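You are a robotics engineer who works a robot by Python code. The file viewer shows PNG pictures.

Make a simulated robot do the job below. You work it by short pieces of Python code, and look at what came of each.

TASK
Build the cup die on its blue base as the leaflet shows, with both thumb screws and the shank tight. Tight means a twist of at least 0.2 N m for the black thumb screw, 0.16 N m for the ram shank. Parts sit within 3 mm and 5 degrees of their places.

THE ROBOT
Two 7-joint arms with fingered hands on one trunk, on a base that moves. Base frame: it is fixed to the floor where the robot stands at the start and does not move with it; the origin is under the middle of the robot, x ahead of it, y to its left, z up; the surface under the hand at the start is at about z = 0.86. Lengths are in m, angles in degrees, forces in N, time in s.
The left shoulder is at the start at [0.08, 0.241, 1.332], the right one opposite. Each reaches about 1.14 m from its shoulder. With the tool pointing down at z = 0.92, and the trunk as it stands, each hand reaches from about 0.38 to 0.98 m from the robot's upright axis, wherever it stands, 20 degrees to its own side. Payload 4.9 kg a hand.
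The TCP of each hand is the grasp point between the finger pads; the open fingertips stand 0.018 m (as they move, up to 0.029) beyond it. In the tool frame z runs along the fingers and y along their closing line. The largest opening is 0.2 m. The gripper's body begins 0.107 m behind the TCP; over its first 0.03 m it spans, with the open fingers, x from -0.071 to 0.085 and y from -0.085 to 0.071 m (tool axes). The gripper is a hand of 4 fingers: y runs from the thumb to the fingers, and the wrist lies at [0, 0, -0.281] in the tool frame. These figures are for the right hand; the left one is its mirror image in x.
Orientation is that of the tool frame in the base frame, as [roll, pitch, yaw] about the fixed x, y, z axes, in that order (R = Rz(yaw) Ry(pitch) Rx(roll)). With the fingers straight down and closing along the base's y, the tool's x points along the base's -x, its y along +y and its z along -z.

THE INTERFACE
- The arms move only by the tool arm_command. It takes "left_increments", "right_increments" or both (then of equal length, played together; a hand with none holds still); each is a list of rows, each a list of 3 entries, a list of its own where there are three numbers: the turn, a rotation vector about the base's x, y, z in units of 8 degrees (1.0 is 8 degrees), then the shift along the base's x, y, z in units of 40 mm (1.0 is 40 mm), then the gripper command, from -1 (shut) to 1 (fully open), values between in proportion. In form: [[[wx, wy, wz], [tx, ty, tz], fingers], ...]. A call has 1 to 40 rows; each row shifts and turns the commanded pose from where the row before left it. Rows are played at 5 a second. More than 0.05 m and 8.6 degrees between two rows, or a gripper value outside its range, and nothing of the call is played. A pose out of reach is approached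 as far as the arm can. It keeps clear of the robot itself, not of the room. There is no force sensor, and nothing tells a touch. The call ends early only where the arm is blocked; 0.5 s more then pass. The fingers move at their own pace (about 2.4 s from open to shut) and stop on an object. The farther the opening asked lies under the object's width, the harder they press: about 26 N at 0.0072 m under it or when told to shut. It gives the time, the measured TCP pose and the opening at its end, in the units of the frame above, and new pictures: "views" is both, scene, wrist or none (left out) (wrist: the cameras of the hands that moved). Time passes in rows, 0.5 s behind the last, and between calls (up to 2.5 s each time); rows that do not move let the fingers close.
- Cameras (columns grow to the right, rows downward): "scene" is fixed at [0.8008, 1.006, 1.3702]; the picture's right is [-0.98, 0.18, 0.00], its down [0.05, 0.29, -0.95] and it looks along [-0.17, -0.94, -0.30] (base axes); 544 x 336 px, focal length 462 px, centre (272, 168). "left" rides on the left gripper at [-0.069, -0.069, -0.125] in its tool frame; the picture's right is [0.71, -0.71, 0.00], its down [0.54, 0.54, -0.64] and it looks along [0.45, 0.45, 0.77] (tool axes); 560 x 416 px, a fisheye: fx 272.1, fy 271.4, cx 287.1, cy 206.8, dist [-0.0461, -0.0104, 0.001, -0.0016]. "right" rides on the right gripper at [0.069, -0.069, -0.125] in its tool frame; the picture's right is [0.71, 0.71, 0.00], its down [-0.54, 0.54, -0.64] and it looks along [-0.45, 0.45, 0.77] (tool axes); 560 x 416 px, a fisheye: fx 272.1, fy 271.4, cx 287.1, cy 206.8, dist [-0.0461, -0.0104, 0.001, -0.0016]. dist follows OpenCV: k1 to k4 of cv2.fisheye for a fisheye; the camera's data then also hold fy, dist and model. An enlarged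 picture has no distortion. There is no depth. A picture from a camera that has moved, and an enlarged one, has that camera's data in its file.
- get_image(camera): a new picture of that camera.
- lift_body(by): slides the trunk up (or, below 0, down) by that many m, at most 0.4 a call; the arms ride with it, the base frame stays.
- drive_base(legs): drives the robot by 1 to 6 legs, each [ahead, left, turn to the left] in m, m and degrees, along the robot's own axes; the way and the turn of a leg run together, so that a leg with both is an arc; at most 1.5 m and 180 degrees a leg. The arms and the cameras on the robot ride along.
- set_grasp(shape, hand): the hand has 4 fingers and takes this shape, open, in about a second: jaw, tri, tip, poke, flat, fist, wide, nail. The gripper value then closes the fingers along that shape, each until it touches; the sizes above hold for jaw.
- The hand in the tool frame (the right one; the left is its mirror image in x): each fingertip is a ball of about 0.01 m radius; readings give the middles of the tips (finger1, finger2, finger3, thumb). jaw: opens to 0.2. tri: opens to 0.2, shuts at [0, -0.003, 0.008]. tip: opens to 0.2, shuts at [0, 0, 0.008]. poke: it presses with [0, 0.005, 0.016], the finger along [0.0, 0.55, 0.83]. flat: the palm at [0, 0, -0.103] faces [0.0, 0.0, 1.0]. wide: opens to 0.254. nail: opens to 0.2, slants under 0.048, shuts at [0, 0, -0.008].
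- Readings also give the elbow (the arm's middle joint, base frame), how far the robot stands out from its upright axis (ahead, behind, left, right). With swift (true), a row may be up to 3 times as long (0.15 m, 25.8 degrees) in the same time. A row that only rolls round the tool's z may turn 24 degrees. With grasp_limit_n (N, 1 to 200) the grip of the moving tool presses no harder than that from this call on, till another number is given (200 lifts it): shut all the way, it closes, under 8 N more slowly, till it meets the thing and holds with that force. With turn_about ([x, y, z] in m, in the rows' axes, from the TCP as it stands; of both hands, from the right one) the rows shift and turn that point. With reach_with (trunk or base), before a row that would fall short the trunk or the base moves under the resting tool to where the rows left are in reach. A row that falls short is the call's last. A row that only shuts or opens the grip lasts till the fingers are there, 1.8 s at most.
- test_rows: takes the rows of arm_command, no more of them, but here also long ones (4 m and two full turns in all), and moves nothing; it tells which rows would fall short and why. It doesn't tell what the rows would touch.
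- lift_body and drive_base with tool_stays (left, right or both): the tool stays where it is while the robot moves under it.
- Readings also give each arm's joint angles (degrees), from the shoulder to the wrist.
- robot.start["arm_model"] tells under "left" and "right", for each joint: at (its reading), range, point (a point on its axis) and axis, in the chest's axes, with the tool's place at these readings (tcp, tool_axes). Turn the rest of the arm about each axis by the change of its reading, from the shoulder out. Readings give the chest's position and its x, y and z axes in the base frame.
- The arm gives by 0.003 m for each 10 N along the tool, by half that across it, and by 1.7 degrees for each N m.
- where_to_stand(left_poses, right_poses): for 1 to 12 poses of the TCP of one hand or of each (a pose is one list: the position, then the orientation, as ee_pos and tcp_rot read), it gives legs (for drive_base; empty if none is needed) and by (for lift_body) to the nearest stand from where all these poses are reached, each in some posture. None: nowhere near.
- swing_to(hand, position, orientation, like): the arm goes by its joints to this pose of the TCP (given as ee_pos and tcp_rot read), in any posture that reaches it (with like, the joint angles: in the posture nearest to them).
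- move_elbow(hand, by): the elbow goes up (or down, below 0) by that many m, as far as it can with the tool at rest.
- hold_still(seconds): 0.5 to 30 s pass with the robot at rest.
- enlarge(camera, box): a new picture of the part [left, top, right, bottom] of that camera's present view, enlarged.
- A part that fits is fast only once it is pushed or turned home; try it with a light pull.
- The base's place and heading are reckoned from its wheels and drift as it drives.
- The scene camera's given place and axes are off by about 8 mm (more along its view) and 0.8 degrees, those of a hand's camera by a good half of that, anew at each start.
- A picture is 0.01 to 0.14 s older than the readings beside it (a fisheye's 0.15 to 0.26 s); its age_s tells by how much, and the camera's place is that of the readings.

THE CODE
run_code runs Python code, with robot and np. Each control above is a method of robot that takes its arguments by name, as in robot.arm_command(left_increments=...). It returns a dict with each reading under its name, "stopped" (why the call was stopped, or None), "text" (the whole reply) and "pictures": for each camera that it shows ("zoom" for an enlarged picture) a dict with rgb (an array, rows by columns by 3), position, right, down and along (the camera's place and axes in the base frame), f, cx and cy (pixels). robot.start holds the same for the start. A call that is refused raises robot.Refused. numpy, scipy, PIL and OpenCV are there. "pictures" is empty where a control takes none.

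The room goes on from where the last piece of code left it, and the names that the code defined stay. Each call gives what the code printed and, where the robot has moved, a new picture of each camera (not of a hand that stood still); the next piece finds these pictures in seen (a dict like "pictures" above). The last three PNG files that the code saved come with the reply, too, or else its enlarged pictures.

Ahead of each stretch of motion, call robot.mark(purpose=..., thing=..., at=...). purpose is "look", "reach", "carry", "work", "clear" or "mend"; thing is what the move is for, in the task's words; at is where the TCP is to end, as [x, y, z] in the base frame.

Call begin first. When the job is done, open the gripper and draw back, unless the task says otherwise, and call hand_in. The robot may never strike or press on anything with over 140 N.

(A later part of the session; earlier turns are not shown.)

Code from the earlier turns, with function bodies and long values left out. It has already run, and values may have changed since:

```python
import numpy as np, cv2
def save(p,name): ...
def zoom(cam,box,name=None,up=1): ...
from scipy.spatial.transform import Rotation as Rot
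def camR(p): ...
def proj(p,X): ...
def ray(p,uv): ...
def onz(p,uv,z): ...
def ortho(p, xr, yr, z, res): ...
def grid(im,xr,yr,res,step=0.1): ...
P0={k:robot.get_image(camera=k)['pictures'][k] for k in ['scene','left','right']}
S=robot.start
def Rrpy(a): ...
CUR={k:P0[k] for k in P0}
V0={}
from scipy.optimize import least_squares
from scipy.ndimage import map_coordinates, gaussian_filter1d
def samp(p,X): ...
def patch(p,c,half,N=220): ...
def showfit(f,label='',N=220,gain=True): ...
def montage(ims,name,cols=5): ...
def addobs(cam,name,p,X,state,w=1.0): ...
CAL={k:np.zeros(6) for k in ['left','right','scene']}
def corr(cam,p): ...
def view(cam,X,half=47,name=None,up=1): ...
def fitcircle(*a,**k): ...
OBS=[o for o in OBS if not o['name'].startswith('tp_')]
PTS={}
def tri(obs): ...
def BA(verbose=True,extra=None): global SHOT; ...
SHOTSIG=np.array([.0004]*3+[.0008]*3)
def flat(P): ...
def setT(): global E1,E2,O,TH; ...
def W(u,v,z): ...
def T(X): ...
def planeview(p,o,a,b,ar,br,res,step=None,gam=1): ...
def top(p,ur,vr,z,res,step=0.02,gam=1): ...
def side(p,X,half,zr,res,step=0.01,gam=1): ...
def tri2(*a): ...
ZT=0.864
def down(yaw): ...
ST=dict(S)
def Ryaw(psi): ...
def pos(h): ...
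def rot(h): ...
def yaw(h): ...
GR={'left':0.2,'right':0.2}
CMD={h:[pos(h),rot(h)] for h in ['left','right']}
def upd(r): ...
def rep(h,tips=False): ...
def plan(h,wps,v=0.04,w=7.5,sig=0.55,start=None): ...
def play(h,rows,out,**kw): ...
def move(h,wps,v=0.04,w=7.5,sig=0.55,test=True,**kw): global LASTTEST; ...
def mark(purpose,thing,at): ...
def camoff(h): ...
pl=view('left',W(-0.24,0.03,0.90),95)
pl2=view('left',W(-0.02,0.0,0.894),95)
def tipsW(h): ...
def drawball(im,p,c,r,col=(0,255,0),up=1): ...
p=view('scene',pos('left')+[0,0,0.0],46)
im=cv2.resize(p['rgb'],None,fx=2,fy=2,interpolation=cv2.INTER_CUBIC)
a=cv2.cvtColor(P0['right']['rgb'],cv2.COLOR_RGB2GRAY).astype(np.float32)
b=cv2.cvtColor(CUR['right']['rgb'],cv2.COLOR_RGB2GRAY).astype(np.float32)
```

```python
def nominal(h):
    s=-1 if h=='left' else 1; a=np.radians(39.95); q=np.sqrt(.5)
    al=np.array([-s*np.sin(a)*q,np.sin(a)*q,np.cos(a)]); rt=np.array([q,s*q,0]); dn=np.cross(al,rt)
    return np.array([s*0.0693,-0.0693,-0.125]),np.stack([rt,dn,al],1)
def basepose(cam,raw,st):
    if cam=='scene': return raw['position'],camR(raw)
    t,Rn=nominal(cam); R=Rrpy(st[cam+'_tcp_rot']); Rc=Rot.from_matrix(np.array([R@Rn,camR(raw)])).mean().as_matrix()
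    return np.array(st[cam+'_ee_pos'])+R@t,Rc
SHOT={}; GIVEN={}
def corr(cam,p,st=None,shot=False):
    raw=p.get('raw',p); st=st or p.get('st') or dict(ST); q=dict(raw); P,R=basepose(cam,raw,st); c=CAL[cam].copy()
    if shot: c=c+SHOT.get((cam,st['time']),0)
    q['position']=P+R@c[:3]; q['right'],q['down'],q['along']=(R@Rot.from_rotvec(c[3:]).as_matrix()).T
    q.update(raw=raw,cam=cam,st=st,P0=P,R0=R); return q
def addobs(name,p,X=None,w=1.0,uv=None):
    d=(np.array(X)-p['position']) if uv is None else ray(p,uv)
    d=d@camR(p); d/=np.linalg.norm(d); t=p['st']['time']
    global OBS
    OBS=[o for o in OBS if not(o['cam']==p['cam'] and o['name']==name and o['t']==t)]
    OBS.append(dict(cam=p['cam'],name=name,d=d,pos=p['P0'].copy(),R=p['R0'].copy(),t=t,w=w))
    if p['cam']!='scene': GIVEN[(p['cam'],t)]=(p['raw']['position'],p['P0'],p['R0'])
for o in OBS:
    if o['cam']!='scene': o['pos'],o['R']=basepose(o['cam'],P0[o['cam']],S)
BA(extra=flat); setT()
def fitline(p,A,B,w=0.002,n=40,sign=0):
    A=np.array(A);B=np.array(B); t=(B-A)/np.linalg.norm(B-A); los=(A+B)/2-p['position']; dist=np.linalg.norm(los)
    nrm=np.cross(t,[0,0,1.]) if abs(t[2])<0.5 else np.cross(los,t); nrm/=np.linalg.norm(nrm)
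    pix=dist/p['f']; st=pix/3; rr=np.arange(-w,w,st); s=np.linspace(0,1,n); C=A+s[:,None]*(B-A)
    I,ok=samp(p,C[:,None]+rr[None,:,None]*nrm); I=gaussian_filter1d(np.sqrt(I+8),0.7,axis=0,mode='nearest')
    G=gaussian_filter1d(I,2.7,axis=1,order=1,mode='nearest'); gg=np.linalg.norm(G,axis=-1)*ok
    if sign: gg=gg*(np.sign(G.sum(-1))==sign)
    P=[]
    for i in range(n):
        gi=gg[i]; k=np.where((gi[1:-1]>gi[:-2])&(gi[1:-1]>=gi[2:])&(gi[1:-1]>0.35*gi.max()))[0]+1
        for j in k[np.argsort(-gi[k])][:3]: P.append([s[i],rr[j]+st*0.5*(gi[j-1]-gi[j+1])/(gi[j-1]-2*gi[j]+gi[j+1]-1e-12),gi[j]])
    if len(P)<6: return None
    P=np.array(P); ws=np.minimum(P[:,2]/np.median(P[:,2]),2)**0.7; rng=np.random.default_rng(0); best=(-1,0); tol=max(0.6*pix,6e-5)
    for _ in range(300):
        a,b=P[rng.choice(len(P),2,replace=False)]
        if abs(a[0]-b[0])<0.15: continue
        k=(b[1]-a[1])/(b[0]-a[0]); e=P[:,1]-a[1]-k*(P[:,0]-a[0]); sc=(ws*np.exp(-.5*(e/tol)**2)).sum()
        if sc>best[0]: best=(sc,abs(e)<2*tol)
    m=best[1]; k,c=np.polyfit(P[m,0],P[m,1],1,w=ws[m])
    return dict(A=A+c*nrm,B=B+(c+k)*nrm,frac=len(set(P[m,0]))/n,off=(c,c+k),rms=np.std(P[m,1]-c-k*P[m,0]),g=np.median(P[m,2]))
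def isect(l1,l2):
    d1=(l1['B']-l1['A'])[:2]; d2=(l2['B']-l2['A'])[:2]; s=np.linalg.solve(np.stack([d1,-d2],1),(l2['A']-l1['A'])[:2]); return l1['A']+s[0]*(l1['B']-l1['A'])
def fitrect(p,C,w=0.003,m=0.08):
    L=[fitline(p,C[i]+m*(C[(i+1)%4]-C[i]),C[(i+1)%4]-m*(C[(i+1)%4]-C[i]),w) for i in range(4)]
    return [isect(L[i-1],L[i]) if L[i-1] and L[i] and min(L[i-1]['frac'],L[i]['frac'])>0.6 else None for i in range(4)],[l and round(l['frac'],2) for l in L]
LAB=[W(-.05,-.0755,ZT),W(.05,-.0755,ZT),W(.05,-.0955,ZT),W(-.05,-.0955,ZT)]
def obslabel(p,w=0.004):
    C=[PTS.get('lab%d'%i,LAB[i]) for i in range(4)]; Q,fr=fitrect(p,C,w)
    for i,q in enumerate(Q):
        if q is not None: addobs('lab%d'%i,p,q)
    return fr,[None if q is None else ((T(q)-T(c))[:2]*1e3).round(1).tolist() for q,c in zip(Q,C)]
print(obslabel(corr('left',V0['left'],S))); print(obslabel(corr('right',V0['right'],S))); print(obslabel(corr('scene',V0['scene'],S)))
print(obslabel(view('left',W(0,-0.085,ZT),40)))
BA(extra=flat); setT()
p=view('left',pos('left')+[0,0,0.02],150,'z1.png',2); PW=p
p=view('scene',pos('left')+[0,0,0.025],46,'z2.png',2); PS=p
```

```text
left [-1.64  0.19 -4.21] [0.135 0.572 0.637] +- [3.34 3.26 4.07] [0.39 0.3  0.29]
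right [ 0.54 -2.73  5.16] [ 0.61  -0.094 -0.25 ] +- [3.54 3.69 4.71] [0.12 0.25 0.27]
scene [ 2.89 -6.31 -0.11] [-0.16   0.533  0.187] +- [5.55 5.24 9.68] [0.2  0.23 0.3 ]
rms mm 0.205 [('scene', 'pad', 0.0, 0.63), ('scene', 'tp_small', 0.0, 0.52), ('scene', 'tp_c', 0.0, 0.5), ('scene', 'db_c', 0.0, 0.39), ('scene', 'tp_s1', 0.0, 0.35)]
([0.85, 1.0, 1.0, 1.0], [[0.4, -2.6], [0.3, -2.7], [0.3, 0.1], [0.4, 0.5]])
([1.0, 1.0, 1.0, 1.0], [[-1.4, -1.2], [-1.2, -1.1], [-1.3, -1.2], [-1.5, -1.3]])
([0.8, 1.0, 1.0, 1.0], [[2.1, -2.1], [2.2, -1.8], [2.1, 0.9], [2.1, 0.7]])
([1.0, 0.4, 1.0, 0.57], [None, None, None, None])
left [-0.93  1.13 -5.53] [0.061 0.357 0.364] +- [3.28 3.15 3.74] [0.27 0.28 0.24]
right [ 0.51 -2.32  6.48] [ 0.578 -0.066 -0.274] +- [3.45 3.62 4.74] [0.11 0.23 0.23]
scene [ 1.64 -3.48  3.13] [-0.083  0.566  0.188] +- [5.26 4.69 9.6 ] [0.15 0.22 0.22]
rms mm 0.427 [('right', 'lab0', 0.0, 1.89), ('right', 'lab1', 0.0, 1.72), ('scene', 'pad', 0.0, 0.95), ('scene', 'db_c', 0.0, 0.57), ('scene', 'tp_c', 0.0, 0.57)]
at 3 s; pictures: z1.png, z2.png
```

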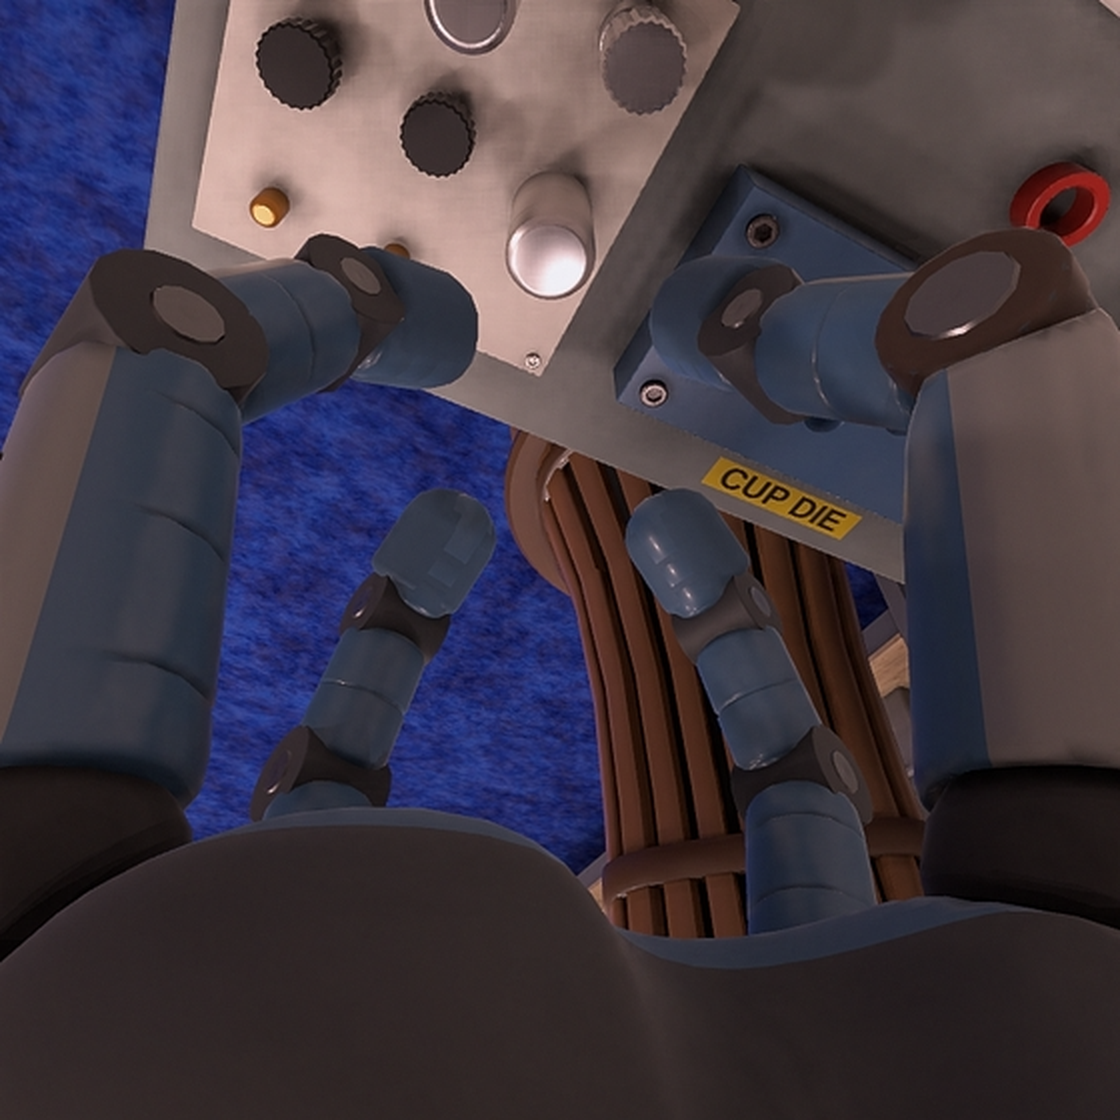

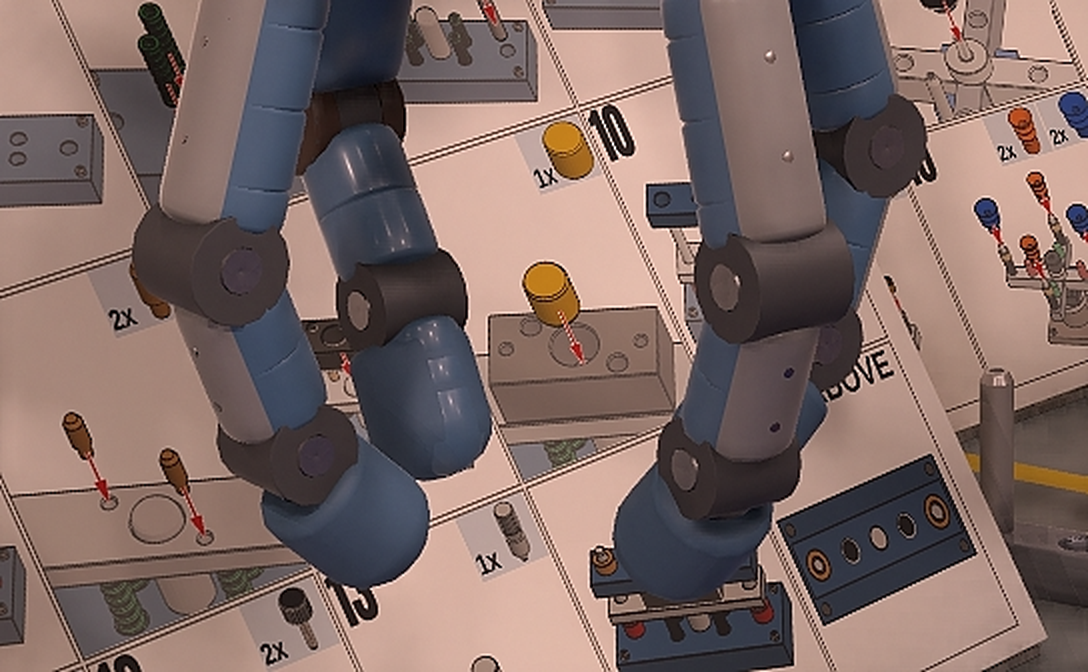

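```python
def yel(p):
    q=dict(p); im=p['rgb'].astype(np.float32); y=np.clip(im[...,1]*0.6+im[...,0]*0.4-im[...,2],0,255)+30; q['rgb']=np.repeat((y*y/100)[...,None],3,-1); return q
def fitrect(p,C,w=0.003,m=0.08,sign=0,minf=0.6):
    L=[fitline(p,C[i]+m*(C[(i+1)%4]-C[i]),C[(i+1)%4]-m*(C[(i+1)%4]-C[i]),w,sign=sign) for i in range(4)]
    return [isect(L[i-1],L[i]) if L[i-1] and L[i] and min(L[i-1]['frac'],L[i]['frac'])>minf else None for i in range(4)],[l and round(l['frac'],2) for l in L]
LAB=[W(-.05,-.0755,ZT),W(.05,-.0755,ZT),W(.05,-.0955,ZT),W(-.05,-.0955,ZT)]
def obslabel(p,w=0.004,C=None):
    C=C or [PTS.get('lab%d'%i,LAB[i]) for i in range(4)]; Q,fr=fitrect(yel(p),C,w,sign=1,m=0.15,minf=0.75)
    for i,q in enumerate(Q):
        if q is not None: addobs('lab%d'%i,p,q)
    return fr,[None if q is None else ((T(q)-T(c))[:2]*1e3).round(1).tolist() for q,c in zip(Q,C)]
for p in [corr('left',V0['left'],S),corr('right',V0['right'],S),corr('scene',V0['scene'],S),view('left',W(0,-0.085,ZT),40)]: print(obslabel(p,0.0045,LAB))
HOBS=[]
def FD(h): s=-1 if h=='left' else 1; return {'f1':np.array([s,0,0.]),'f2':np.array([0,1,0.]),'f3':np.array([-s,0,0.]),'th':np.array([0,-1,0.])}
def addh(p,h,finger,joint,toward,uv,cfg):
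    d=ray(p,np.array(uv,float))@camR(p)
    t=p['st']['time']; P,R=basepose(h,CUR[h],p['st'])
    HOBS.append(dict(cam=p['cam'],h=h,f=finger,j=joint,tw=toward,d=d,cfg=cfg,t=t,pos=p['P0'],R=p['R0'],hP=P,hR=R))
for f_,j,tw,uv in [('f1','d','th',(361,276)),('f1','m','th',(189,314)),('th','d','f1',(741,308)),('th','m','f1',(962,296)),('f2','d','f1',(362,603)),('f2','m','f1',(282,772)),('f3','d','th',(759,600)),('f3','m','th',(845,770))]:
    addh(PW,'left',f_,j,tw,np.array(uv)/2,'60')
for f_,j,tw,uv in [('f1','m','f2',(240,272)),('f1','d','f2',(314,457)),('f2','m','f1',(725,287)),('f2','d','f1',(684,468)),('th','d','f1',(358,311)),('f3','m','f2',(886,146)),('f3','d','f2',(826,343))]:
    addh(PS,'left',f_,j,tw,np.array(uv)/2,'60')
HP={}
def BA(verbose=True,extra=flat,zt=0.8605):
    global SHOT
    names=sorted({o['name'] for o in OBS}); names=[n for n in names if len({(o['cam'],o['t'] if o['cam']!='scene' else 0) for o in OBS if o['name']==n})>1]
    ob=[o for o in OBS if o['name'] in names]; cams=['left','right','scene']
    shots=sorted({(o['cam'],o['t']) for o in ob if o['cam']!='scene'}|{(o['h'],o['t']) for o in HOBS if o['cam']=='scene'})
    hk=sorted({k for o in HOBS for k in [('r',o['cfg'],o['j']),('z',o['cfg'],o['j']),('w',o['j'],o['f']=='th')]},key=str)
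    h0=np.array([HP.get(k,0.013 if k[0]=='w' else 0.06 if k[0]=='r' else -0.02 if k[2]=='d' else -0.055) for k in hk])
    x0=np.r_[np.concatenate([CAL[c] for c in cams]),np.concatenate([tri([o for o in ob if o['name']==n]) for n in names]),np.zeros(6*len(shots)),h0]
    ci=np.array([cams.index(o['cam']) for o in ob]); ni=np.array([names.index(o['name']) for o in ob])
    si=np.array([shots.index((o['cam'],o['t'])) if o['cam']!='scene' else len(shots) for o in ob])
    Rs=np.array([o['R'] for o in ob]); Ps=np.array([o['pos'] for o in ob]); D=np.array([o['d'] for o in ob]); Wt=np.array([o['w'] for o in ob])
    sg=np.array([[.004,.004,.006,.008,.008,.008]]*2+[[.007,.007,.012,.014,.014,.014]])
    n0=18+3*len(names); n1=n0+6*len(shots); NM={h:nominal(h) for h in cams[:2]}
    hc=np.array([cams.index(o['cam']) for o in HOBS]); hD=np.array([o['d'] for o in HOBS]); hs=np.array([shots.index((o['h'],o['t'])) if o['cam']=='scene' else len(shots) for o in HOBS])
    hi=np.array([[hk.index(k) for k in [('r',o['cfg'],o['j']),('w',o['j'],o['f']=='th'),('z',o['cfg'],o['j'])]] for o in HOBS])
    hB=np.array([NM[o['h']][1].T@np.stack([FD(o['h'])[o['f']],FD(o['h'])[o['tw']],[0,0,1]],1) for o in HOBS]); hb=np.array([-NM[o['h']][1].T@NM[o['h']][0] for o in HOBS])
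    hA=np.array([o['R'].T@o['hR'] if o['cam']=='scene' else np.eye(3) for o in HOBS]); ha=np.array([o['R'].T@(o['hP']-o['pos']) if o['cam']=='scene' else np.zeros(3) for o in HOBS])
    def err(x):
        C=x[:18].reshape(3,6); X=x[18:n0].reshape(-1,3); E=np.r_[x[n0:n1].reshape(-1,6),np.zeros((1,6))]
        c=C[ci]+E[si]; q=np.einsum('nji,nj->ni',Rs,X[ni]-Ps)-c[:,:3]; q=Rot.from_rotvec(-c[:,3:]).apply(q)
        y=np.einsum('nij,nj->ni',hB,x[n1:][hi])+hb; y=Rot.from_rotvec(E[hs,3:]).apply(y)+E[hs,:3]; y=np.einsum('nij,nj->ni',hA,y)+ha
        y=Rot.from_rotvec(-C[hc,3:]).apply(y-C[hc,:3])
        return q-D*(q*D).sum(1,keepdims=True),np.linalg.norm(q,axis=1),y-hD*(y*hD).sum(1,keepdims=True)
    def res(x):
        e,dist,eh=err(x); s=np.hypot(0.00008,0.0002*dist); P=dict(zip(names,x[18:n0].reshape(-1,3)))
        r=[(e/s[:,None]*Wt[:,None]).ravel(),eh.ravel()/0.00035,(x[:18]/sg.ravel()),(x[n0:n1].reshape(-1,6)/SHOTSIG).ravel(),extra(P)]
        zl=np.array([P[k][2] for k in P if k.startswith('lab')]); r+=[(zl-zl.mean())/1e-4,[(zl.mean()-zt)/0.002]]
        return np.concatenate(r)
    s=least_squares(res,x0,x_scale=1e-3,loss='soft_l1',f_scale=2.0); x=s.x
    sd=np.sqrt(np.diag(np.linalg.pinv(s.jac.T@s.jac)))
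    for i,c in enumerate(cams):
        CAL[c]=x[6*i:6*i+6].copy()
        if verbose: print(c,(CAL[c][:3]*1e3).round(2),np.degrees(CAL[c][3:]).round(3),'+-',(sd[6*i:6*i+3]*1e3).round(2),np.degrees(sd[6*i+3:6*i+6]).round(2))
    PTS.update(dict(zip(names,x[18:n0].reshape(-1,3)))); HP.update(dict(zip(hk,x[n1:])))
    e,_,eh=err(x); e=np.linalg.norm(e,axis=1)*1e3; SHOT=dict(zip(shots,x[n0:n1].reshape(-1,6)))
    if verbose:
        print('rms mm',np.sqrt((e**2).mean()).round(3),[(ob[i]['cam'],ob[i]['name'],ob[i]['t'],float(e[i].round(2))) for i in np.argsort(-e)[:4]])
        print('hand',(np.linalg.norm(eh,axis=1)*1e3).round(1).tolist())
    setT()
SHOTSIG=np.array([.0006]*3+[.0015]*3)
BA(); print({k:round(float(v)*1e3,1) for k,v in HP.items()})
for k in ['hC','hL','hR','lab0','lab2']: print(k,PTS[k].round(4),(T(PTS[k])*1e3).round(2))
for k,v in SHOT.items(): print(k,(v[:3]*1e3).round(2),np.degrees(v[3:]).round(2))
```

```text
([1.0, 1.0, 1.0, 1.0], [[0.1, 0.2], [-0.1, 0.1], [-0.1, -0.0], [0.1, 0.2]])
([1.0, 1.0, 1.0, 1.0], [[-0.9, -1.0], [-1.0, -0.9], [-1.0, -0.9], [-1.0, -1.0]])
([1.0, 1.0, 1.0, 1.0], [[1.3, 0.7], [1.1, 0.8], [0.9, 0.9], [1.3, 0.8]])
([1.0, 1.0, 1.0, 1.0], [[-3.5, 1.2], [-3.8, 0.8], [-3.9, 1.0], [-3.6, 1.5]])
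left [-0.46  2.29 -5.78] [0.01  0.043 0.107] +- [0.54 1.4  2.11] [0.13 0.17 0.11]
right [ 2.34 -5.18  8.37] [ 0.438 -0.16  -0.178] +- [1.89 2.07 3.81] [0.12 0.17 0.18]
scene [-0.62 -1.2  -2.02] [-0.165  0.675  0.07 ] +- [2.62 2.81 6.01] [0.11 0.14 0.14]
rms mm 0.22 [('scene', 'pad', 0.0, 0.77), ('scene', 'tp_s2', 0.0, 0.56), ('scene', 'tp_small', 0.0, 0.49), ('scene', 'hL', 0.0, 0.48)]
hand [0.0, 0.2, 6.3, 3.2, 0.2, 0.5, 0.7, 0.2, 0.6, 0.9, 0.4, 0.5, 2.7, 0.3, 0.9]
{('r', '60', 'd'): 58.7, ('r', '60', 'm'): 74.7, ('w', 'd', False): 10.0, ('w', 'd', True): 6.4, ('w', 'm', False): 10.7, ('w', 'm', True): 11.8, ('z', '60', 'd'): -10.3, ('z', '60', 'm'): -48.5}
hC [ 0.5573 -0.1356  0.8905] [  0.     0.   890.52]
hL [ 0.6268 -0.0625  0.8904] [-1.0080e+02 -8.0000e-02  8.9045e+02]
hR [ 0.4884 -0.2078  0.8904] [ 9.9810e+01 -8.0000e-02  8.9044e+02]
lab0 [ 0.5371 -0.0465  0.8609] [-50.53 -76.07 860.87]
lab2 [ 0.4535 -0.1053  0.8609] [ 49.7  -96.08 860.9 ]
('left', 0.0) [-0.34 -0.13  0.2 ] [-0.06 -0.    0.01]
('left', 3.2) [ 0.31  0.26 -0.19] [ 0.05  0.04 -0.01]
('right', 0.0) [ 0.05 -0.1   0.07] [ 0.01 -0.01 -0.01]
at 3 s; pictures: 134_zoom.png
```

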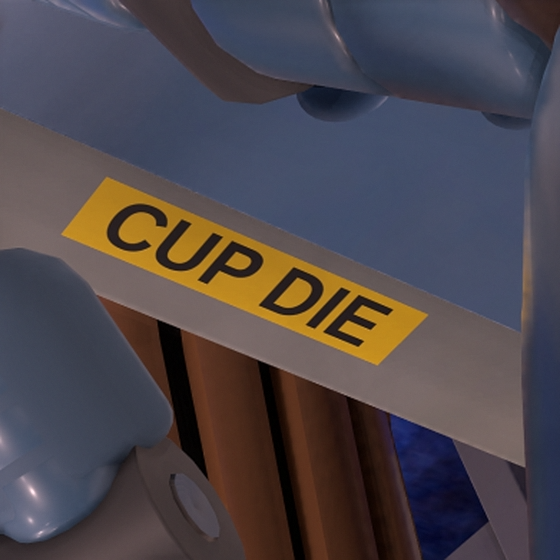

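```python
HOBS=[o for o in HOBS if o['f']!='th']
BA(); ZT=float(PTS['lab0'][2]); Z0=float(PTS['hC'][2]); print(ZT,Z0)
def cyl(p,X,r,z0,z1,w=0.002,sign=0,dbg=None):
    X=np.array(X,float); d=X-p['position']; d[2]=0; Dh=np.linalg.norm(d); d/=Dh; a=np.cross(d,[0,0,1]); hw=r*Dh/np.sqrt(Dh**2-r**2); E=[]
    for s in (-1,1):
        A=np.r_[(X+s*hw*a)[:2],z0]; B=np.r_[A[:2],z1]; l=fitline(p,A,B,w,sign=sign*s)
        if l is None: return None
        E.append(l)
    ang=[[np.arctan2((l[k]-p['position'])@a,(l[k]-p['position'])@d) for k in 'AB'] for l in E]; ang=np.array(ang)
    mid=ang.mean(0); half=(ang[1]-ang[0])/2
    if dbg is not None:
        N=260; zz=(min(z0,z1)-0.008,max(z0,z1)+0.008); res=max((zz[1]-zz[0])/N,(hw+0.006)*2/N); im=side(p,X,hw+0.006,zz,res,None,0.75).copy()
        for l in E:
            for t in np.linspace(0,1,12):
                q=l['A']+t*(l['B']-l['A']); cv2.circle(im,(int(((q-X)@a+hw+0.006)/res+.5),int((zz[1]-q[2])/res)),0,(0,255,0),-1)
        dbg.append(im)
    return dict(a=a,X=X,lat=np.tan(mid)*Dh,dia=2*Dh*np.sin(half),dist=r/np.sin(half.mean())-Dh,frac=[round(l['frac'],2) for l in E],z=(z0,z1),d=d)
def pc(c,n=''): print(n,'None' if c is None else 'lat %s dia %s dDist %.2f frac %s a_T %s'%((c['lat']*1e3).round(2),(c['dia']*1e3).round(2),c['dist']*1e3,c['frac'],np.round([c['a']@E1,c['a']@E2],2)))
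def axis2(cs,k=None):
    A=np.array([c['a'][:2] for c in cs]); b=np.array([c['a'][:2]@c['X'][:2]+(c['lat'].mean() if k is None else c['lat'][k]) for c in cs]); return np.linalg.lstsq(A,b,rcond=None)[0]
dbg=[]; X=W(-0.196,0.009,0.91)
c1=cyl(view('left',X,35),X,0.016,0.892,0.925,0.003,dbg=dbg); c2=cyl(view('scene',X,45),X,0.016,0.892,0.925,0.003,dbg=dbg); pc(c1); pc(c2)
xy=axis2([c1,c2]); print(xy,T(np.r_[xy,0])*1e3)
dbg.append(side(view('scene',X,45),np.r_[xy,0],0.024,(0.878,0.95),0.00022)); montage(dbg,'z1.png')
```

```text
left [-0.27  2.64 -6.84] [ 0.069 -0.024  0.096] +- [0.55 1.39 2.1 ] [0.13 0.17 0.11]
right [ 2.17 -4.6   6.86] [ 0.476 -0.228 -0.245] +- [1.88 2.04 3.77] [0.12 0.16 0.18]
scene [ 0.47  0.52 -5.82] [-0.06   0.618  0.21 ] +- [2.62 2.78 6.02] [0.11 0.14 0.13]
rms mm 0.214 [('scene', 'pad', 0.0, 0.75), ('scene', 'tp_s2', 0.0, 0.54), ('scene', 'hL', 0.0, 0.45), ('scene', 'tp_small', 0.0, 0.45)]
hand [0.3, 0.3, 0.1, 0.4, 0.8, 0.2, 0.3, 0.4, 0.2, 0.2, 0.3, 0.8]
0.860739755437944 0.8906631793453631
 lat [-1.18  0.14] dia [28.74 31.38] dDist 6.48 frac [1.0, 0.7] a_T [-0.91 -0.41]
 lat [-0.14 -0.08] dia [31.89 32.05] dDist 0.96 frac [0.97, 0.97] a_T [ 0.61 -0.79]
[ 0.6994383  -0.00074176] [-195.62292112    9.42866167    0.        ]
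at 3 s; pictures: z1.png
```

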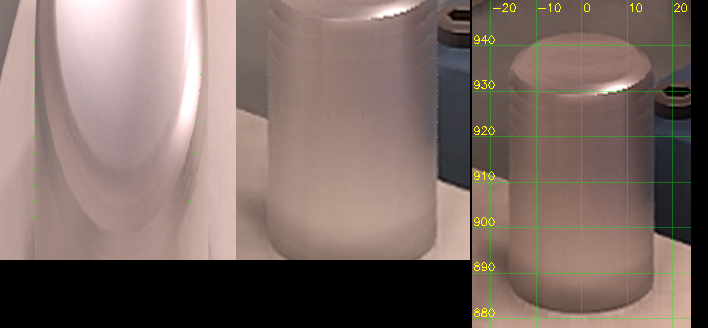

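```python
TRZ=0.8885
OBST={'thin':('c',-.296,.075,.008,.996),'thick':('c',-.246,.075,.010,.996),'shank':('c',-.196,.075,.0125,.9365),'punch':('c',-.196,.009,.016,.9365),
 'scrA':('c',-.295,.021,.013,.906),'scrB':('c',-.246,.021,.013,.906),'dowA':('c',-.295,-.034,.006,.902),'dowB':('c',-.246,-.034,.006,.902),
 'tray':('b',-.322,-.169,-.059,.099,TRZ),'base':('b',-.131,.131,-.055,.055,Z0),'table':('b',-.35,1.1,-.11,.53,ZT),
 'col1':('c',-.015,.108,.016,.878),'bluecup':('c',.178,.092,.023,.905),'orangecup':('c',.172,-.008,.016,.905)}
def sdist(Q,o):
    if o[0]=='c': a=np.hypot(Q[:,0]-o[1],Q[:,1]-o[2])-o[3]; b=Q[:,2]-o[4]; L=[a,b]
    else: L=[np.maximum(o[1]-Q[:,0],Q[:,0]-o[2]),np.maximum(o[3]-Q[:,1],Q[:,1]-o[4]),Q[:,2]-o[5]]
    L=np.array(L); return np.linalg.norm(np.maximum(L,0),axis=0)+np.minimum(L.max(0),0)
def fingerpts(rt):
    rd=np.interp(rt,[.01,.0405,.11,.146],[.033,.0587,.107,.128]); hd=np.interp(rt,[.01,.0405,.11,.146],[.004,.0103,.015,.04]); rm=np.interp(rt,[.01,.0405,.11,.146],[.062,.0747,.093,.103]); hm=np.interp(rt,[.01,.0405,.11,.146],[.044,.0485,.055,.07])
    K=np.array([[rt,np.interp(rt,[.11,.146],[-.008,.012])],[rd,hd],[rm,hm],[.054,.107]]); return np.concatenate([np.linspace(K[i],K[i+1],8) for i in range(3)])
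def handpts(h,p,R,op,shape='jaw'):
    P=[];rad=[];nm=[]
    for f,d in FD(h).items():
        rt=op/2+0.01
        if shape in('tip','nail') and f in('f1','f3'): rt=0.146
        if shape=='tri' and f=='f2': rt=0.11
        k=fingerpts(rt); P.append(k[:,:1]*d+np.outer(-k[:,1],[0,0,1])); rad+=[0.0105]+[0.012]*(len(k)-1); nm+=[f]*len(k)
    t=nominal(h)[0]; P.append([t*[1.1,1.1,1.17],[0,0,-0.165]]); rad+=[0.022,0.062]; nm+=['cam','palm']
    for a in np.radians(np.arange(0,360,30)): P.append([[0.048*np.cos(a),0.048*np.sin(a),-0.126]]); rad.append(0.023); nm.append('palm')
    return np.array(p)+np.concatenate(P)@R.T,np.array(rad),nm
def clear(h,p,R,op,shape='jaw',skip=(),n=4):
    if np.isscalar(R): R=Ryaw(R)
    P,rad,nm=handpts(h,p,R,op,shape); Q=np.stack([(P-O)@E1,(P-O)@E2,P[:,2]],1); out=[]
    for k,o in OBST.items():
        if k in skip: continue
        d=sdist(Q,o)-rad; out.append((round(float(d.min())*1e3,1),k,nm[int(d.argmin())]))
    s=np.clip(((Q[:,1]-.150)*.15+(Q[:,2]-.865)*.26)/(.15**2+.26**2),0,1); d=np.sqrt((Q[:,1]-.150-.15*s)**2+(Q[:,2]-.865-.26*s)**2+np.maximum(np.maximum(-.205-Q[:,0],Q[:,0]-.217),0)**2)-rad
    out.append((round(float(d.min())*1e3,1),'leaflet',nm[int(d.argmin())]))
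    return sorted(out)[:n]
f=fitcircle(view('left',W(-.196,.009,.934),35),W(-.196,.009,.934),0.016,0.002,arc=(60,260)); print(T(f['c'])*1e3,f['r'],f['frac']); save(showfit(f),'z1.png')
for psi in [10,19,28]: print(psi,clear('left',W(-.196,.009,.9335),psi,0.048,skip=['punch']))
tgt=W(-0.1958,0.0092,0.9335); d=tgt-pos('left')
move('left',[dict(d=[d[0],d[1],-0.045],psi=19,g=0.048),dict(d=[0,0,d[2]+0.045],v=0.025)]); rep('left',True); camoff('left')
```

```text
[-196.75116136    9.20918773  934.        ] 0.015877172695522048 1.0
10 [(2.6, 'thick', 'f1'), (11.9, 'scrB', 'f1'), (15.0, 'shank', 'th'), (24.2, 'dowB', 'f2')]
19 [(7.2, 'shank', 'th'), (10.3, 'scrB', 'f1'), (13.7, 'thick', 'f1'), (26.5, 'tray', 'f1')]
28 [(-0.1, 'shank', 'th'), (9.6, 'scrB', 'f1'), (24.9, 'thick', 'f1'), (26.5, 'tray', 'f1')]
t 4.8 left [ 0.6995 -0.0028  0.9325] T [-194.2   10.9  932.5] rpy [179.9, 0.2, -161.1] psi 18.9 open 0.047 cmd-meas [0.6 1.2 1. ] [-0.16  0.16  0.1 ]
   q [19.7, 91.3, -106.1, 89.6, -89.0, 73.8, -1.5] elbow [0.5132, 0.3547, 1.332] chest z 1.3314
   tips [[-34.1, 0.3, 8.2], [-0.2, 32.9, 8.5], [33.3, -0.1, 7.8], [-0.1, -34.0, 8.3]]
cam in tool [ -69.83  -69.41 -125.98] [[0.7075, -0.7067, -0.0007], [0.5414, 0.5427, -0.6421], [0.4541, 0.4539, 0.7666]]
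at 5 s; pictures: scene, left, z1.png
```

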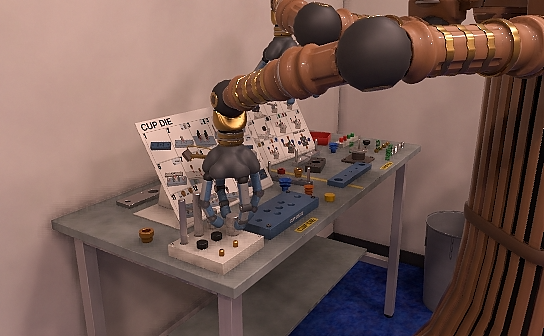

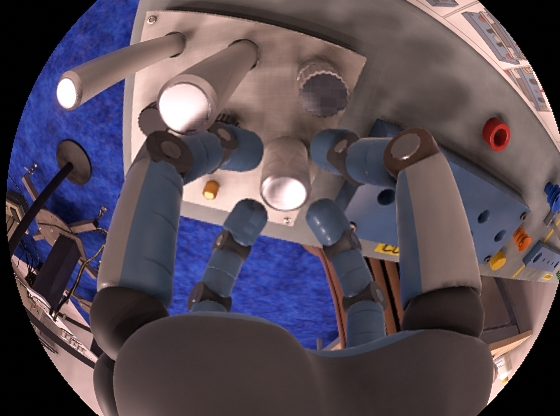

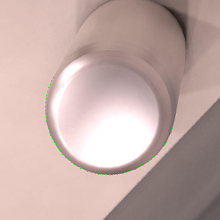

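```python
RH={'hL':0.0091,'sBL':0.0103,'sFL':0.0103,'hC':0.0111,'sBR':0.0103,'sFR':0.0103,'hR':0.0111}
def obsholes(h,names,w=0.002,ims=None,minf=0.55):
    for k in names:
        p=view(h,PTS[k],30); f=fitcircle(p,PTS[k],RH[k],w,fixr=True)
        if f is None: print(k,'none'); continue
        print(k,((T(f['c'])-T(PTS[k]))[:2]*1e3).round(2),round(f['frac'],2),round(f['rms']*1e3,3))
        if ims is not None: ims.append(showfit(f,k,180))
        if f['frac']>minf: addobs(k,p,f['c'])
ims=[]; obsholes('left',['sFL','sBR','sFR','hR','hC'],0.003,ims)
X=W(-0.196,0.009,0.91)
pl=view('left',X,45); c1=cyl(pl,X,0.016,0.892,0.912,0.003,dbg=ims); pc(c1)
f=fitcircle(pl,W(-.196,.009,.934),0.016,0.003,arc=(60,260)); print(T(f['c'])*1e3,f['r'],f['frac']); ims.append(showfit(f))
montage(ims,'z1.png',7)
p=view('scene',pos('left')+[0,0,0.0],46); im=cv2.resize(p['rgb'],None,fx=2,fy=2,interpolation=cv2.INTER_CUBIC)
for c in tipsW('left'): drawball(im,p,c,0.0105,up=2)
save(im,'z2.png')
p=view('left',pos('left')+[0,0,-0.008],75); im=cv2.resize(p['rgb'],None,fx=1.5,fy=1.5,interpolation=cv2.INTER_CUBIC)
for c in tipsW('left'): drawball(im,p,c,0.0105,up=1.5)
save(im,'z3.png')
```

```text
sFL [2.01 0.98] 0.82 0.132
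sBR [-1.11  0.76] 0.62 0.169
sFR [-1.55 -0.25] 0.62 0.167
hR [-0.92 -1.12] 0.71 0.24
hC [2.33 1.01] 0.53 0.137
 lat [-1.17 -1.12] dia [32.68 32.61] dDist -2.00 frac [1.0, 0.6] a_T [-0.96 -0.28]
[-199.61530729   10.14541638  934.        ] 0.016415998698611045 0.6666666666666666
at 5 s; pictures: z1.png, z2.png, z3.png
```

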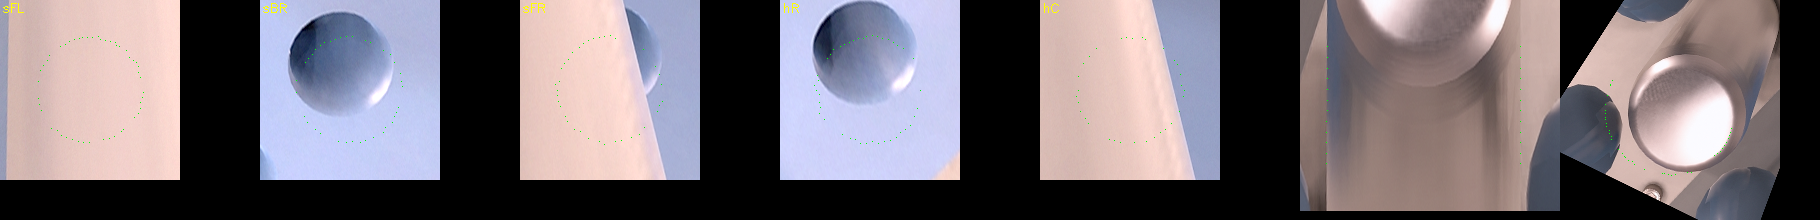

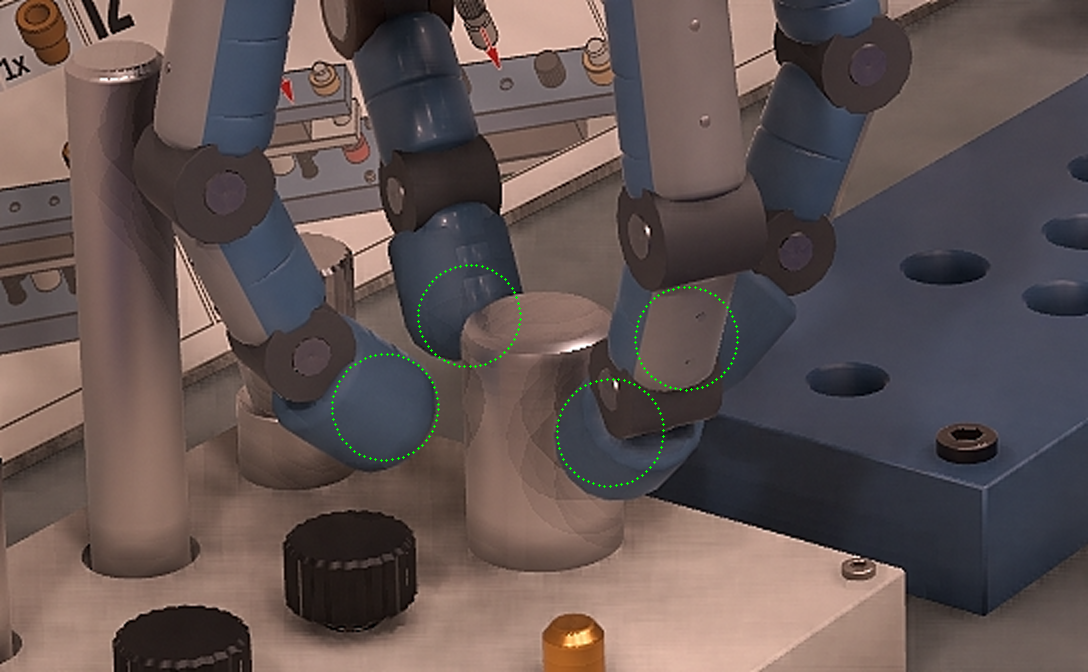

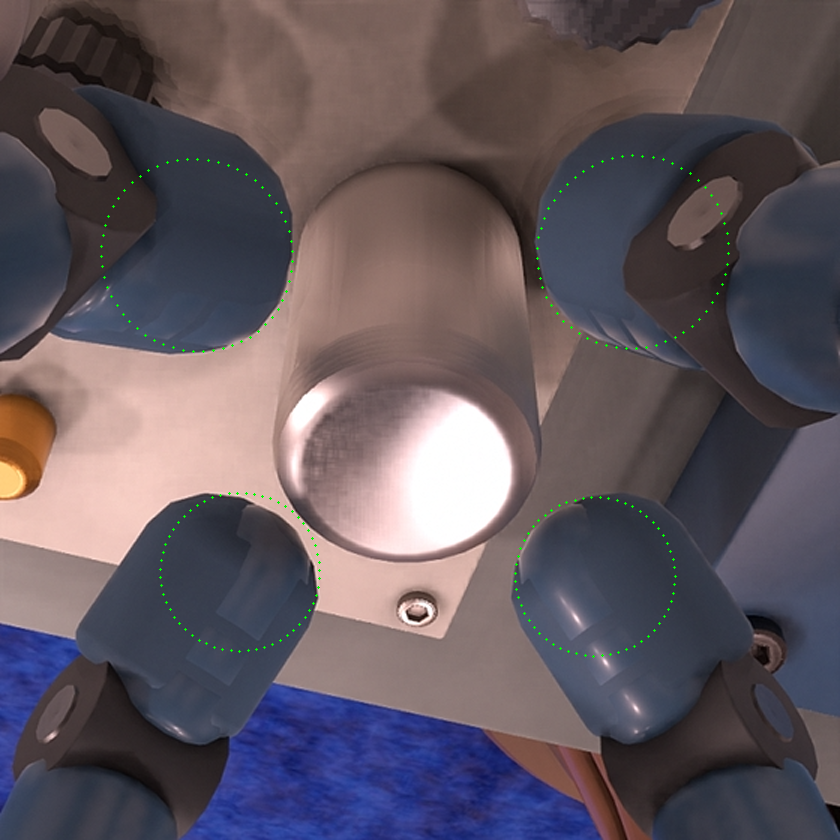

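```python
OBS=[o for o in OBS if o['t']!=ST['time']]
def edgepts(I,ok,st,pix,sign,gmin):
    I=gaussian_filter1d(np.sqrt(I+8),0.7,axis=0,mode='nearest'); sg=max(1.0,0.9*pix/st)
    G=gaussian_filter1d(I,sg,axis=1,order=1,mode='nearest')*sg*2.5; g=np.linalg.norm(G,axis=-1)*ok
    if sign: g=g*(np.sign(G.sum(-1))==sign)
    P=[]
    for i,gi in enumerate(g):
        k=np.where((gi[1:-1]>gi[:-2])&(gi[1:-1]>=gi[2:])&(gi[1:-1]>max(gmin,0.15*gi.max()))&ok[i,:-2]&ok[i,2:])[0]+1
        for j in k[np.argsort(-gi[k])][:4]: P.append([i,j+0.5*(gi[j-1]-gi[j+1])/(gi[j-1]-2*gi[j]+gi[j+1]-1e-12),gi[j]])
    return np.array(P).reshape(-1,3)
def pixsize(p,c):
    d=np.array(c)-p['position']; L=np.linalg.norm(d); return L/p['f']*((d@p['along'])/L)**1.3
def fitcircle(p,c,r,w=0.003,arc=(0,360),fixr=False,sign=0,tol=None,iters=2,n=120,gmin=0.5,dr=None):
    c=np.array(c,float); rng=np.random.default_rng(0); r0=r; pix=pixsize(p,c); tol=tol or max(0.0001,0.7*pix)
    dr=dr or (max(0.0004,0.03*r0) if fixr else max(0.0012,0.12*r0))
    for it in range(iters):
        a=np.radians(np.linspace(arc[0],arc[1],n,endpoint=False)); st=max(pix/3,0.00002); rr=np.arange(max(r-w,0.0003),r+w,st)
        I,ok=samp(p,c+np.stack([np.cos(a)[:,None]*rr,np.sin(a)[:,None]*rr,0*a[:,None]*rr],-1))
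        P=edgepts(I,ok,st,pix,sign,gmin)
        if len(P)<10: return None
        ai=P[:,0].astype(int); q=rr[0]+P[:,1]*st; pts=c[:2]+np.stack([q*np.cos(a[ai]),q*np.sin(a[ai])],1); ws=np.minimum(P[:,2]/np.median(P[:,2]),2)**0.5
        idx=rng.integers(len(pts),size=(4000,3)); A,B,C=pts[idx[:,0]]-c[:2],pts[idx[:,1]]-c[:2],pts[idx[:,2]]-c[:2]
        M=2*np.stack([B-A,C-A],1); good=abs(np.linalg.det(M))>1e-8; A,B,C,M=A[good],B[good],C[good],M[good]
        o=np.linalg.solve(M,np.stack([(B*B-A*A).sum(1),(C*C-A*A).sum(1)],1)[...,None])[...,0]; q=np.linalg.norm(A-o,axis=1)
        good=(abs(q-r0)<dr)&(np.linalg.norm(o,axis=1)<1.3*w)
        if not good.any(): return None
        o,q=o[good]+c[:2],q[good]; sc=(ws*np.exp(-0.5*((np.linalg.norm(pts[None]-o[:,None],axis=2)-q[:,None])/tol)**2)).sum(1)
        x=np.r_[o[sc.argmax()],q[sc.argmax()]]
        for _ in range(3):
            m=abs(np.linalg.norm(pts-x[:2],axis=1)-x[2])<2*tol
            if m.sum()<5: return None
            x=least_squares(lambda y:np.r_[(np.linalg.norm(pts[m]-y[:2],axis=1)-y[2])*ws[m]*1e3,(y[2]-r0)*1e3*(2.0 if fixr else 0.01)],x,x_scale=1e-3).x
        c=np.r_[x[:2],c[2]]; r=x[2]; w=max(min(w,0.001),4*pix)
    e=np.linalg.norm(pts[m]-x[:2],axis=1)-x[2]
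    return dict(c=c,r=r,frac=len(set(ai[m]))/n,rms=e.std(),pts=pts[m],p=p)
def fitline(p,A,B,w=0.002,n=40,sign=0,gmin=0.4,maxslope=None):
    A=np.array(A);B=np.array(B); t=(B-A)/np.linalg.norm(B-A); los=(A+B)/2-p['position']
    nrm=np.cross(t,[0,0,1.]) if abs(t[2])<0.5 else np.cross(los,t); nrm/=np.linalg.norm(nrm)
    pix=pixsize(p,(A+B)/2); st=pix/3; rr=np.arange(-w,w,st); s=np.linspace(0,1,n); C=A+s[:,None]*(B-A)
    I,ok=samp(p,C[:,None]+rr[None,:,None]*nrm); P=edgepts(I,ok,st,pix,sign,gmin)
    if len(P)<6: return None
    P[:,0]=s[P[:,0].astype(int)]; P[:,1]=rr[0]+P[:,1]*st
    ws=np.minimum(P[:,2]/np.median(P[:,2]),2)**0.6; rng=np.random.default_rng(0); tol=max(0.6*pix,5e-5)
    idx=rng.integers(len(P),size=(1500,2)); a,b=P[idx[:,0]],P[idx[:,1]]; good=abs(a[:,0]-b[:,0])>0.15; a,b=a[good],b[good]; k=(b[:,1]-a[:,1])/(b[:,0]-a[:,0])
    if maxslope: good=abs(k)<maxslope*np.linalg.norm(B-A); a,k=a[good],k[good]
    if not len(k): return None
    e=P[None,:,1]-a[:,1:2]-k[:,None]*(P[None,:,0]-a[:,:1]); sc=(ws*np.exp(-.5*(e/tol)**2)).sum(1); m=abs(e[sc.argmax()])<2*tol
    k,c=np.polyfit(P[m,0],P[m,1],1,w=ws[m])
    return dict(A=A+c*nrm,B=B+(c+k)*nrm,frac=len(set(P[m,0]))/n,off=(c,c+k),rms=np.std(P[m,1]-c-k*P[m,0]),g=np.median(P[m,2]))
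ims=[]; obsholes('left',['sBR','hR'],0.008,ims,0.5)
f=fitcircle(pl,W(-.196,.009,.934),0.016,0.004,arc=(130,300)); print(T(f['c'])*1e3,f['r'],f['frac']); ims.append(showfit(f))
montage(ims,'z1.png',7)
p=view('left',W(-0.24,0.04,0.89),130)
save(top(p,(-0.34,-0.10),(-0.08,0.12),TRZ,0.00025,0.02),'z2.png')
```

```text
sBR [-5.79  3.1 ] 0.8 0.06
hR [-7.01  3.78] 0.86 0.078
[-195.85279418   12.53439085  934.        ] 0.014913785738128509 1.0
at 5 s; pictures: z1.png, z2.png
```

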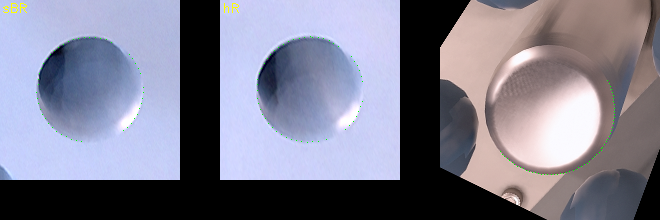

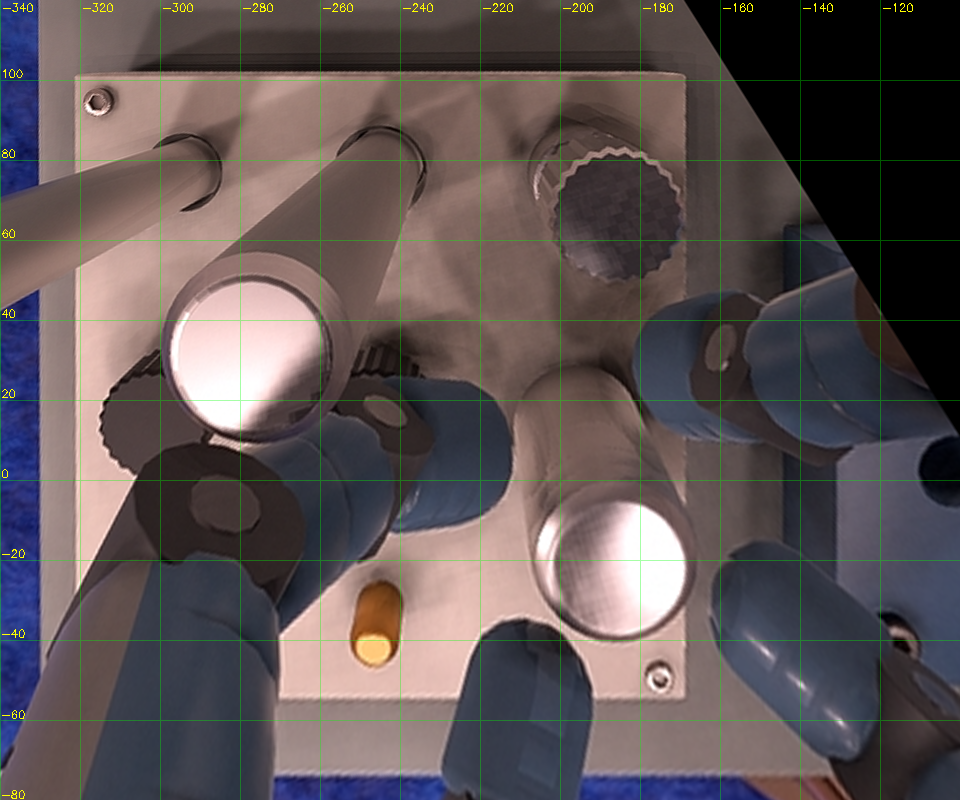

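```python
TRC=[W(-.3215,.1,TRZ),W(-.169,.1,TRZ),W(-.169,-.056,TRZ),W(-.3215,-.056,TRZ)]
def obscorner(p,name,C,du,dv,L=0.03,w=0.004,minf=0.6):
    l1=fitline(p,C+du*0.003*E1,C+du*L*E1,w,maxslope=0.03); l2=fitline(p,C+dv*0.003*E2,C+dv*L*E2,w,maxslope=0.03)
    if not(l1 and l2) or min(l1['frac'],l2['frac'])<minf: print(name,p['cam'],'fail'); return
    q=isect(l1,l2); print(name,p['cam'],p['st']['time'],(T(q)*1e3).round(1),round(l1['frac'],2),round(l2['frac'],2)); addobs(name,p,q,0.7); return q
p=view('left',TRC[0],30); obscorner(p,'trBL',TRC[0],1,-1,0.02)
p=view('left',TRC[1],30); obscorner(p,'trBR',TRC[1],-1,-1,0.02)
p=view('left',TRC[2],30); obscorner(p,'trFR',TRC[2],-1,1,0.014)
pw=corr('left',PW); obscorner(pw,'trFR',TRC[2],-1,1,0.018); obscorner(pw,'trFL',TRC[3],1,1,0.03)
p=view('scene',TRC[0],45); obscorner(p,'trBL',TRC[0],1,-1,0.015)
p=view('scene',TRC[3],45); obscorner(p,'trFL',TRC[3],1,1,0.03); obscorner(p,'trFR',TRC[2],-1,1,0.03)
p=corr('left',V0['left'],S); obscorner(p,'trFR',TRC[2],-1,1,0.02)
def flat(P):
    r=[]
    for grp in [['hL','sBL','sFL','hC','sBR','sFR','hR'],[k for k in P if k.startswith('tp_')],[k for k in P if k.startswith('db_')],[k for k in P if k.startswith('tr')]]:
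        z=np.array([P[k][2] for k in grp if k in P]); r+=list((z-z.mean())/0.0001) if len(z) else []
    r.append((np.linalg.norm(P['hL']-P['hR'])-0.2)/0.0005)
    return np.array(r)
BA(extra=flat)
for k in ['hC','hL','hR','lab0','lab2','trBL','trFR','trFL']:
    if k in PTS: print(k,PTS[k].round(4),(T(PTS[k])*1e3).round(2))
for k,v in SHOT.items():
    print(k,(v[:3]*1e3).round(2),np.degrees(v[3:]).round(2), 'given',((GIVEN[k][0]-GIVEN[k][1])@GIVEN[k][2]*1e3).round(2))
save(np.zeros((8,8,3),np.uint8),'z1.png')
```

```text
trBL left 4.8 [-321.5  101.7  888.5] 0.97 1.0
trBR left 4.8 [-168.8  102.3  888.5] 0.8 1.0
trFR left 4.8 [-169.   -54.4  888.5] 1.0 1.0
trFR left fail
trFL left 3.2 [-324.9  -59.4  888.5] 0.6 1.0
trBL scene 4.8 [-323.9   99.   888.5] 1.0 0.93
trFL scene 4.8 [-324.7  -59.8  888.5] 1.0 1.0
trFR scene fail
trFR left fail
left [-0.31  3.39 -7.79] [ 0.097 -0.006  0.114] +- [0.5  1.27 1.7 ] [0.12 0.15 0.1 ]
right [ 1.67 -4.13  6.28] [ 0.493 -0.262 -0.319] +- [1.68 1.76 2.64] [0.12 0.16 0.17]
scene [ 1.57  1.71 -7.61] [0.009 0.549 0.319] +- [2.57 2.58 4.14] [0.1  0.13 0.12]
rms mm 0.208 [('scene', 'pad', 0.0, 0.74), ('scene', 'tp_s2', 0.0, 0.52), ('scene', 'tp_small', 0.0, 0.45), ('scene', 'tp_c', 0.0, 0.44)]
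hand [0.3, 0.3, 0.1, 0.3, 0.8, 0.2, 0.3, 0.4, 0.2, 0.1, 0.3, 0.8]
hC [ 0.5582 -0.1361  0.8907] [  0.    0.  890.7]
hL [ 0.6278 -0.0629  0.8906] [-1.0102e+02 -6.0000e-02  8.9061e+02]
hR [ 0.4891 -0.2085  0.8906] [ 1.0003e+02 -6.0000e-02  8.9062e+02]
lab0 [ 0.5378 -0.0468  0.8606] [-50.67 -76.29 860.6 ]
lab2 [ 0.454  -0.1057  0.8606] [ 49.81 -96.37 860.59]
trBL [0.8536 0.028  0.8879] [-322.6   100.83  887.89]
trFL [0.7393 0.1402 0.8879] [-324.98  -59.39  887.93]
('left', 0.0) [-0.43 -0.48  0.74] [-0.06 -0.03 -0.06] given [-2.11 -0.86  0.16]
('left', 3.2) [ 0.36 -0.36  0.15] [ 0.13  0.04 -0.04] given [ 0.75  0.28 -1.56]
('left', 4.8) [ 0.09  1.54 -1.  ] [-0.07  0.02  0.1 ] given [-0.29  0.28 -1.04]
('right', 0.0) [ 0.04 -0.08  0.06] [ 0.02 -0.01 -0.01] given [-0.69 -0.81 -1.7 ]
at 5 s; pictures: z1.png
```

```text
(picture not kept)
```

```python
def grip(h,op,d=None,hold=0,**kw):
    gq=float(np.clip(op/0.1-1,-1,1)); rows=[]; out=[]; p,R=CMD[h]
    if d is not None:
        p=p+np.array(d); rows.append([[0,0,0],(np.array(d)/0.04).tolist(),float(np.clip(GR[h]/0.1-1,-1,1))]); out.append((p,R,GR[h]))
    for i in range(1+hold): rows.append([[0,0,0],[0,0,0],gq]); out.append((p,R,op))
    return play(h,rows,out,**kw)
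def dT(u,v,z=0): return u*E1+v*E2+np.array([0,0,z])
grip('left',0.021,dT(-0.0018,-0.001)); rep('left',True)
p=view('left',pos('left')+[0,0,-0.008],75); im=cv2.resize(p['rgb'],None,fx=1.2,fy=1.2,interpolation=cv2.INTER_CUBIC)
for c in tipsW('left'): drawball(im,p,c,0.0105,up=1.2)
p=view('scene',pos('left')+[0,0,-0.015],46)
montage([im,cv2.resize(p['rgb'][:,100:444],None,fx=2,fy=2,interpolation=cv2.INTER_CUBIC)],'z1.png')
```

```text
t 6.4 left [7.010e-01 1.000e-04 9.321e-01] T [-197.2    9.5  932.1] rpy [-180.0, 0.3, -161.1] psi 18.9 open 0.0315 cmd-meas [-0.4  0.3  1.4] [-0.1   0.28  0.1 ]
   q [20.1, 91.4, -106.1, 89.7, -89.0, 73.8, -1.6] elbow [0.516, 0.3547, 1.3329] chest z 1.3314
   tips [[-22.7, -0.5, 5.8], [-0.5, 21.6, 5.9], [23.8, 0.6, 5.5], [0.5, -22.0, 7.0]]
at 6 s; pictures: scene, left, z1.png
```

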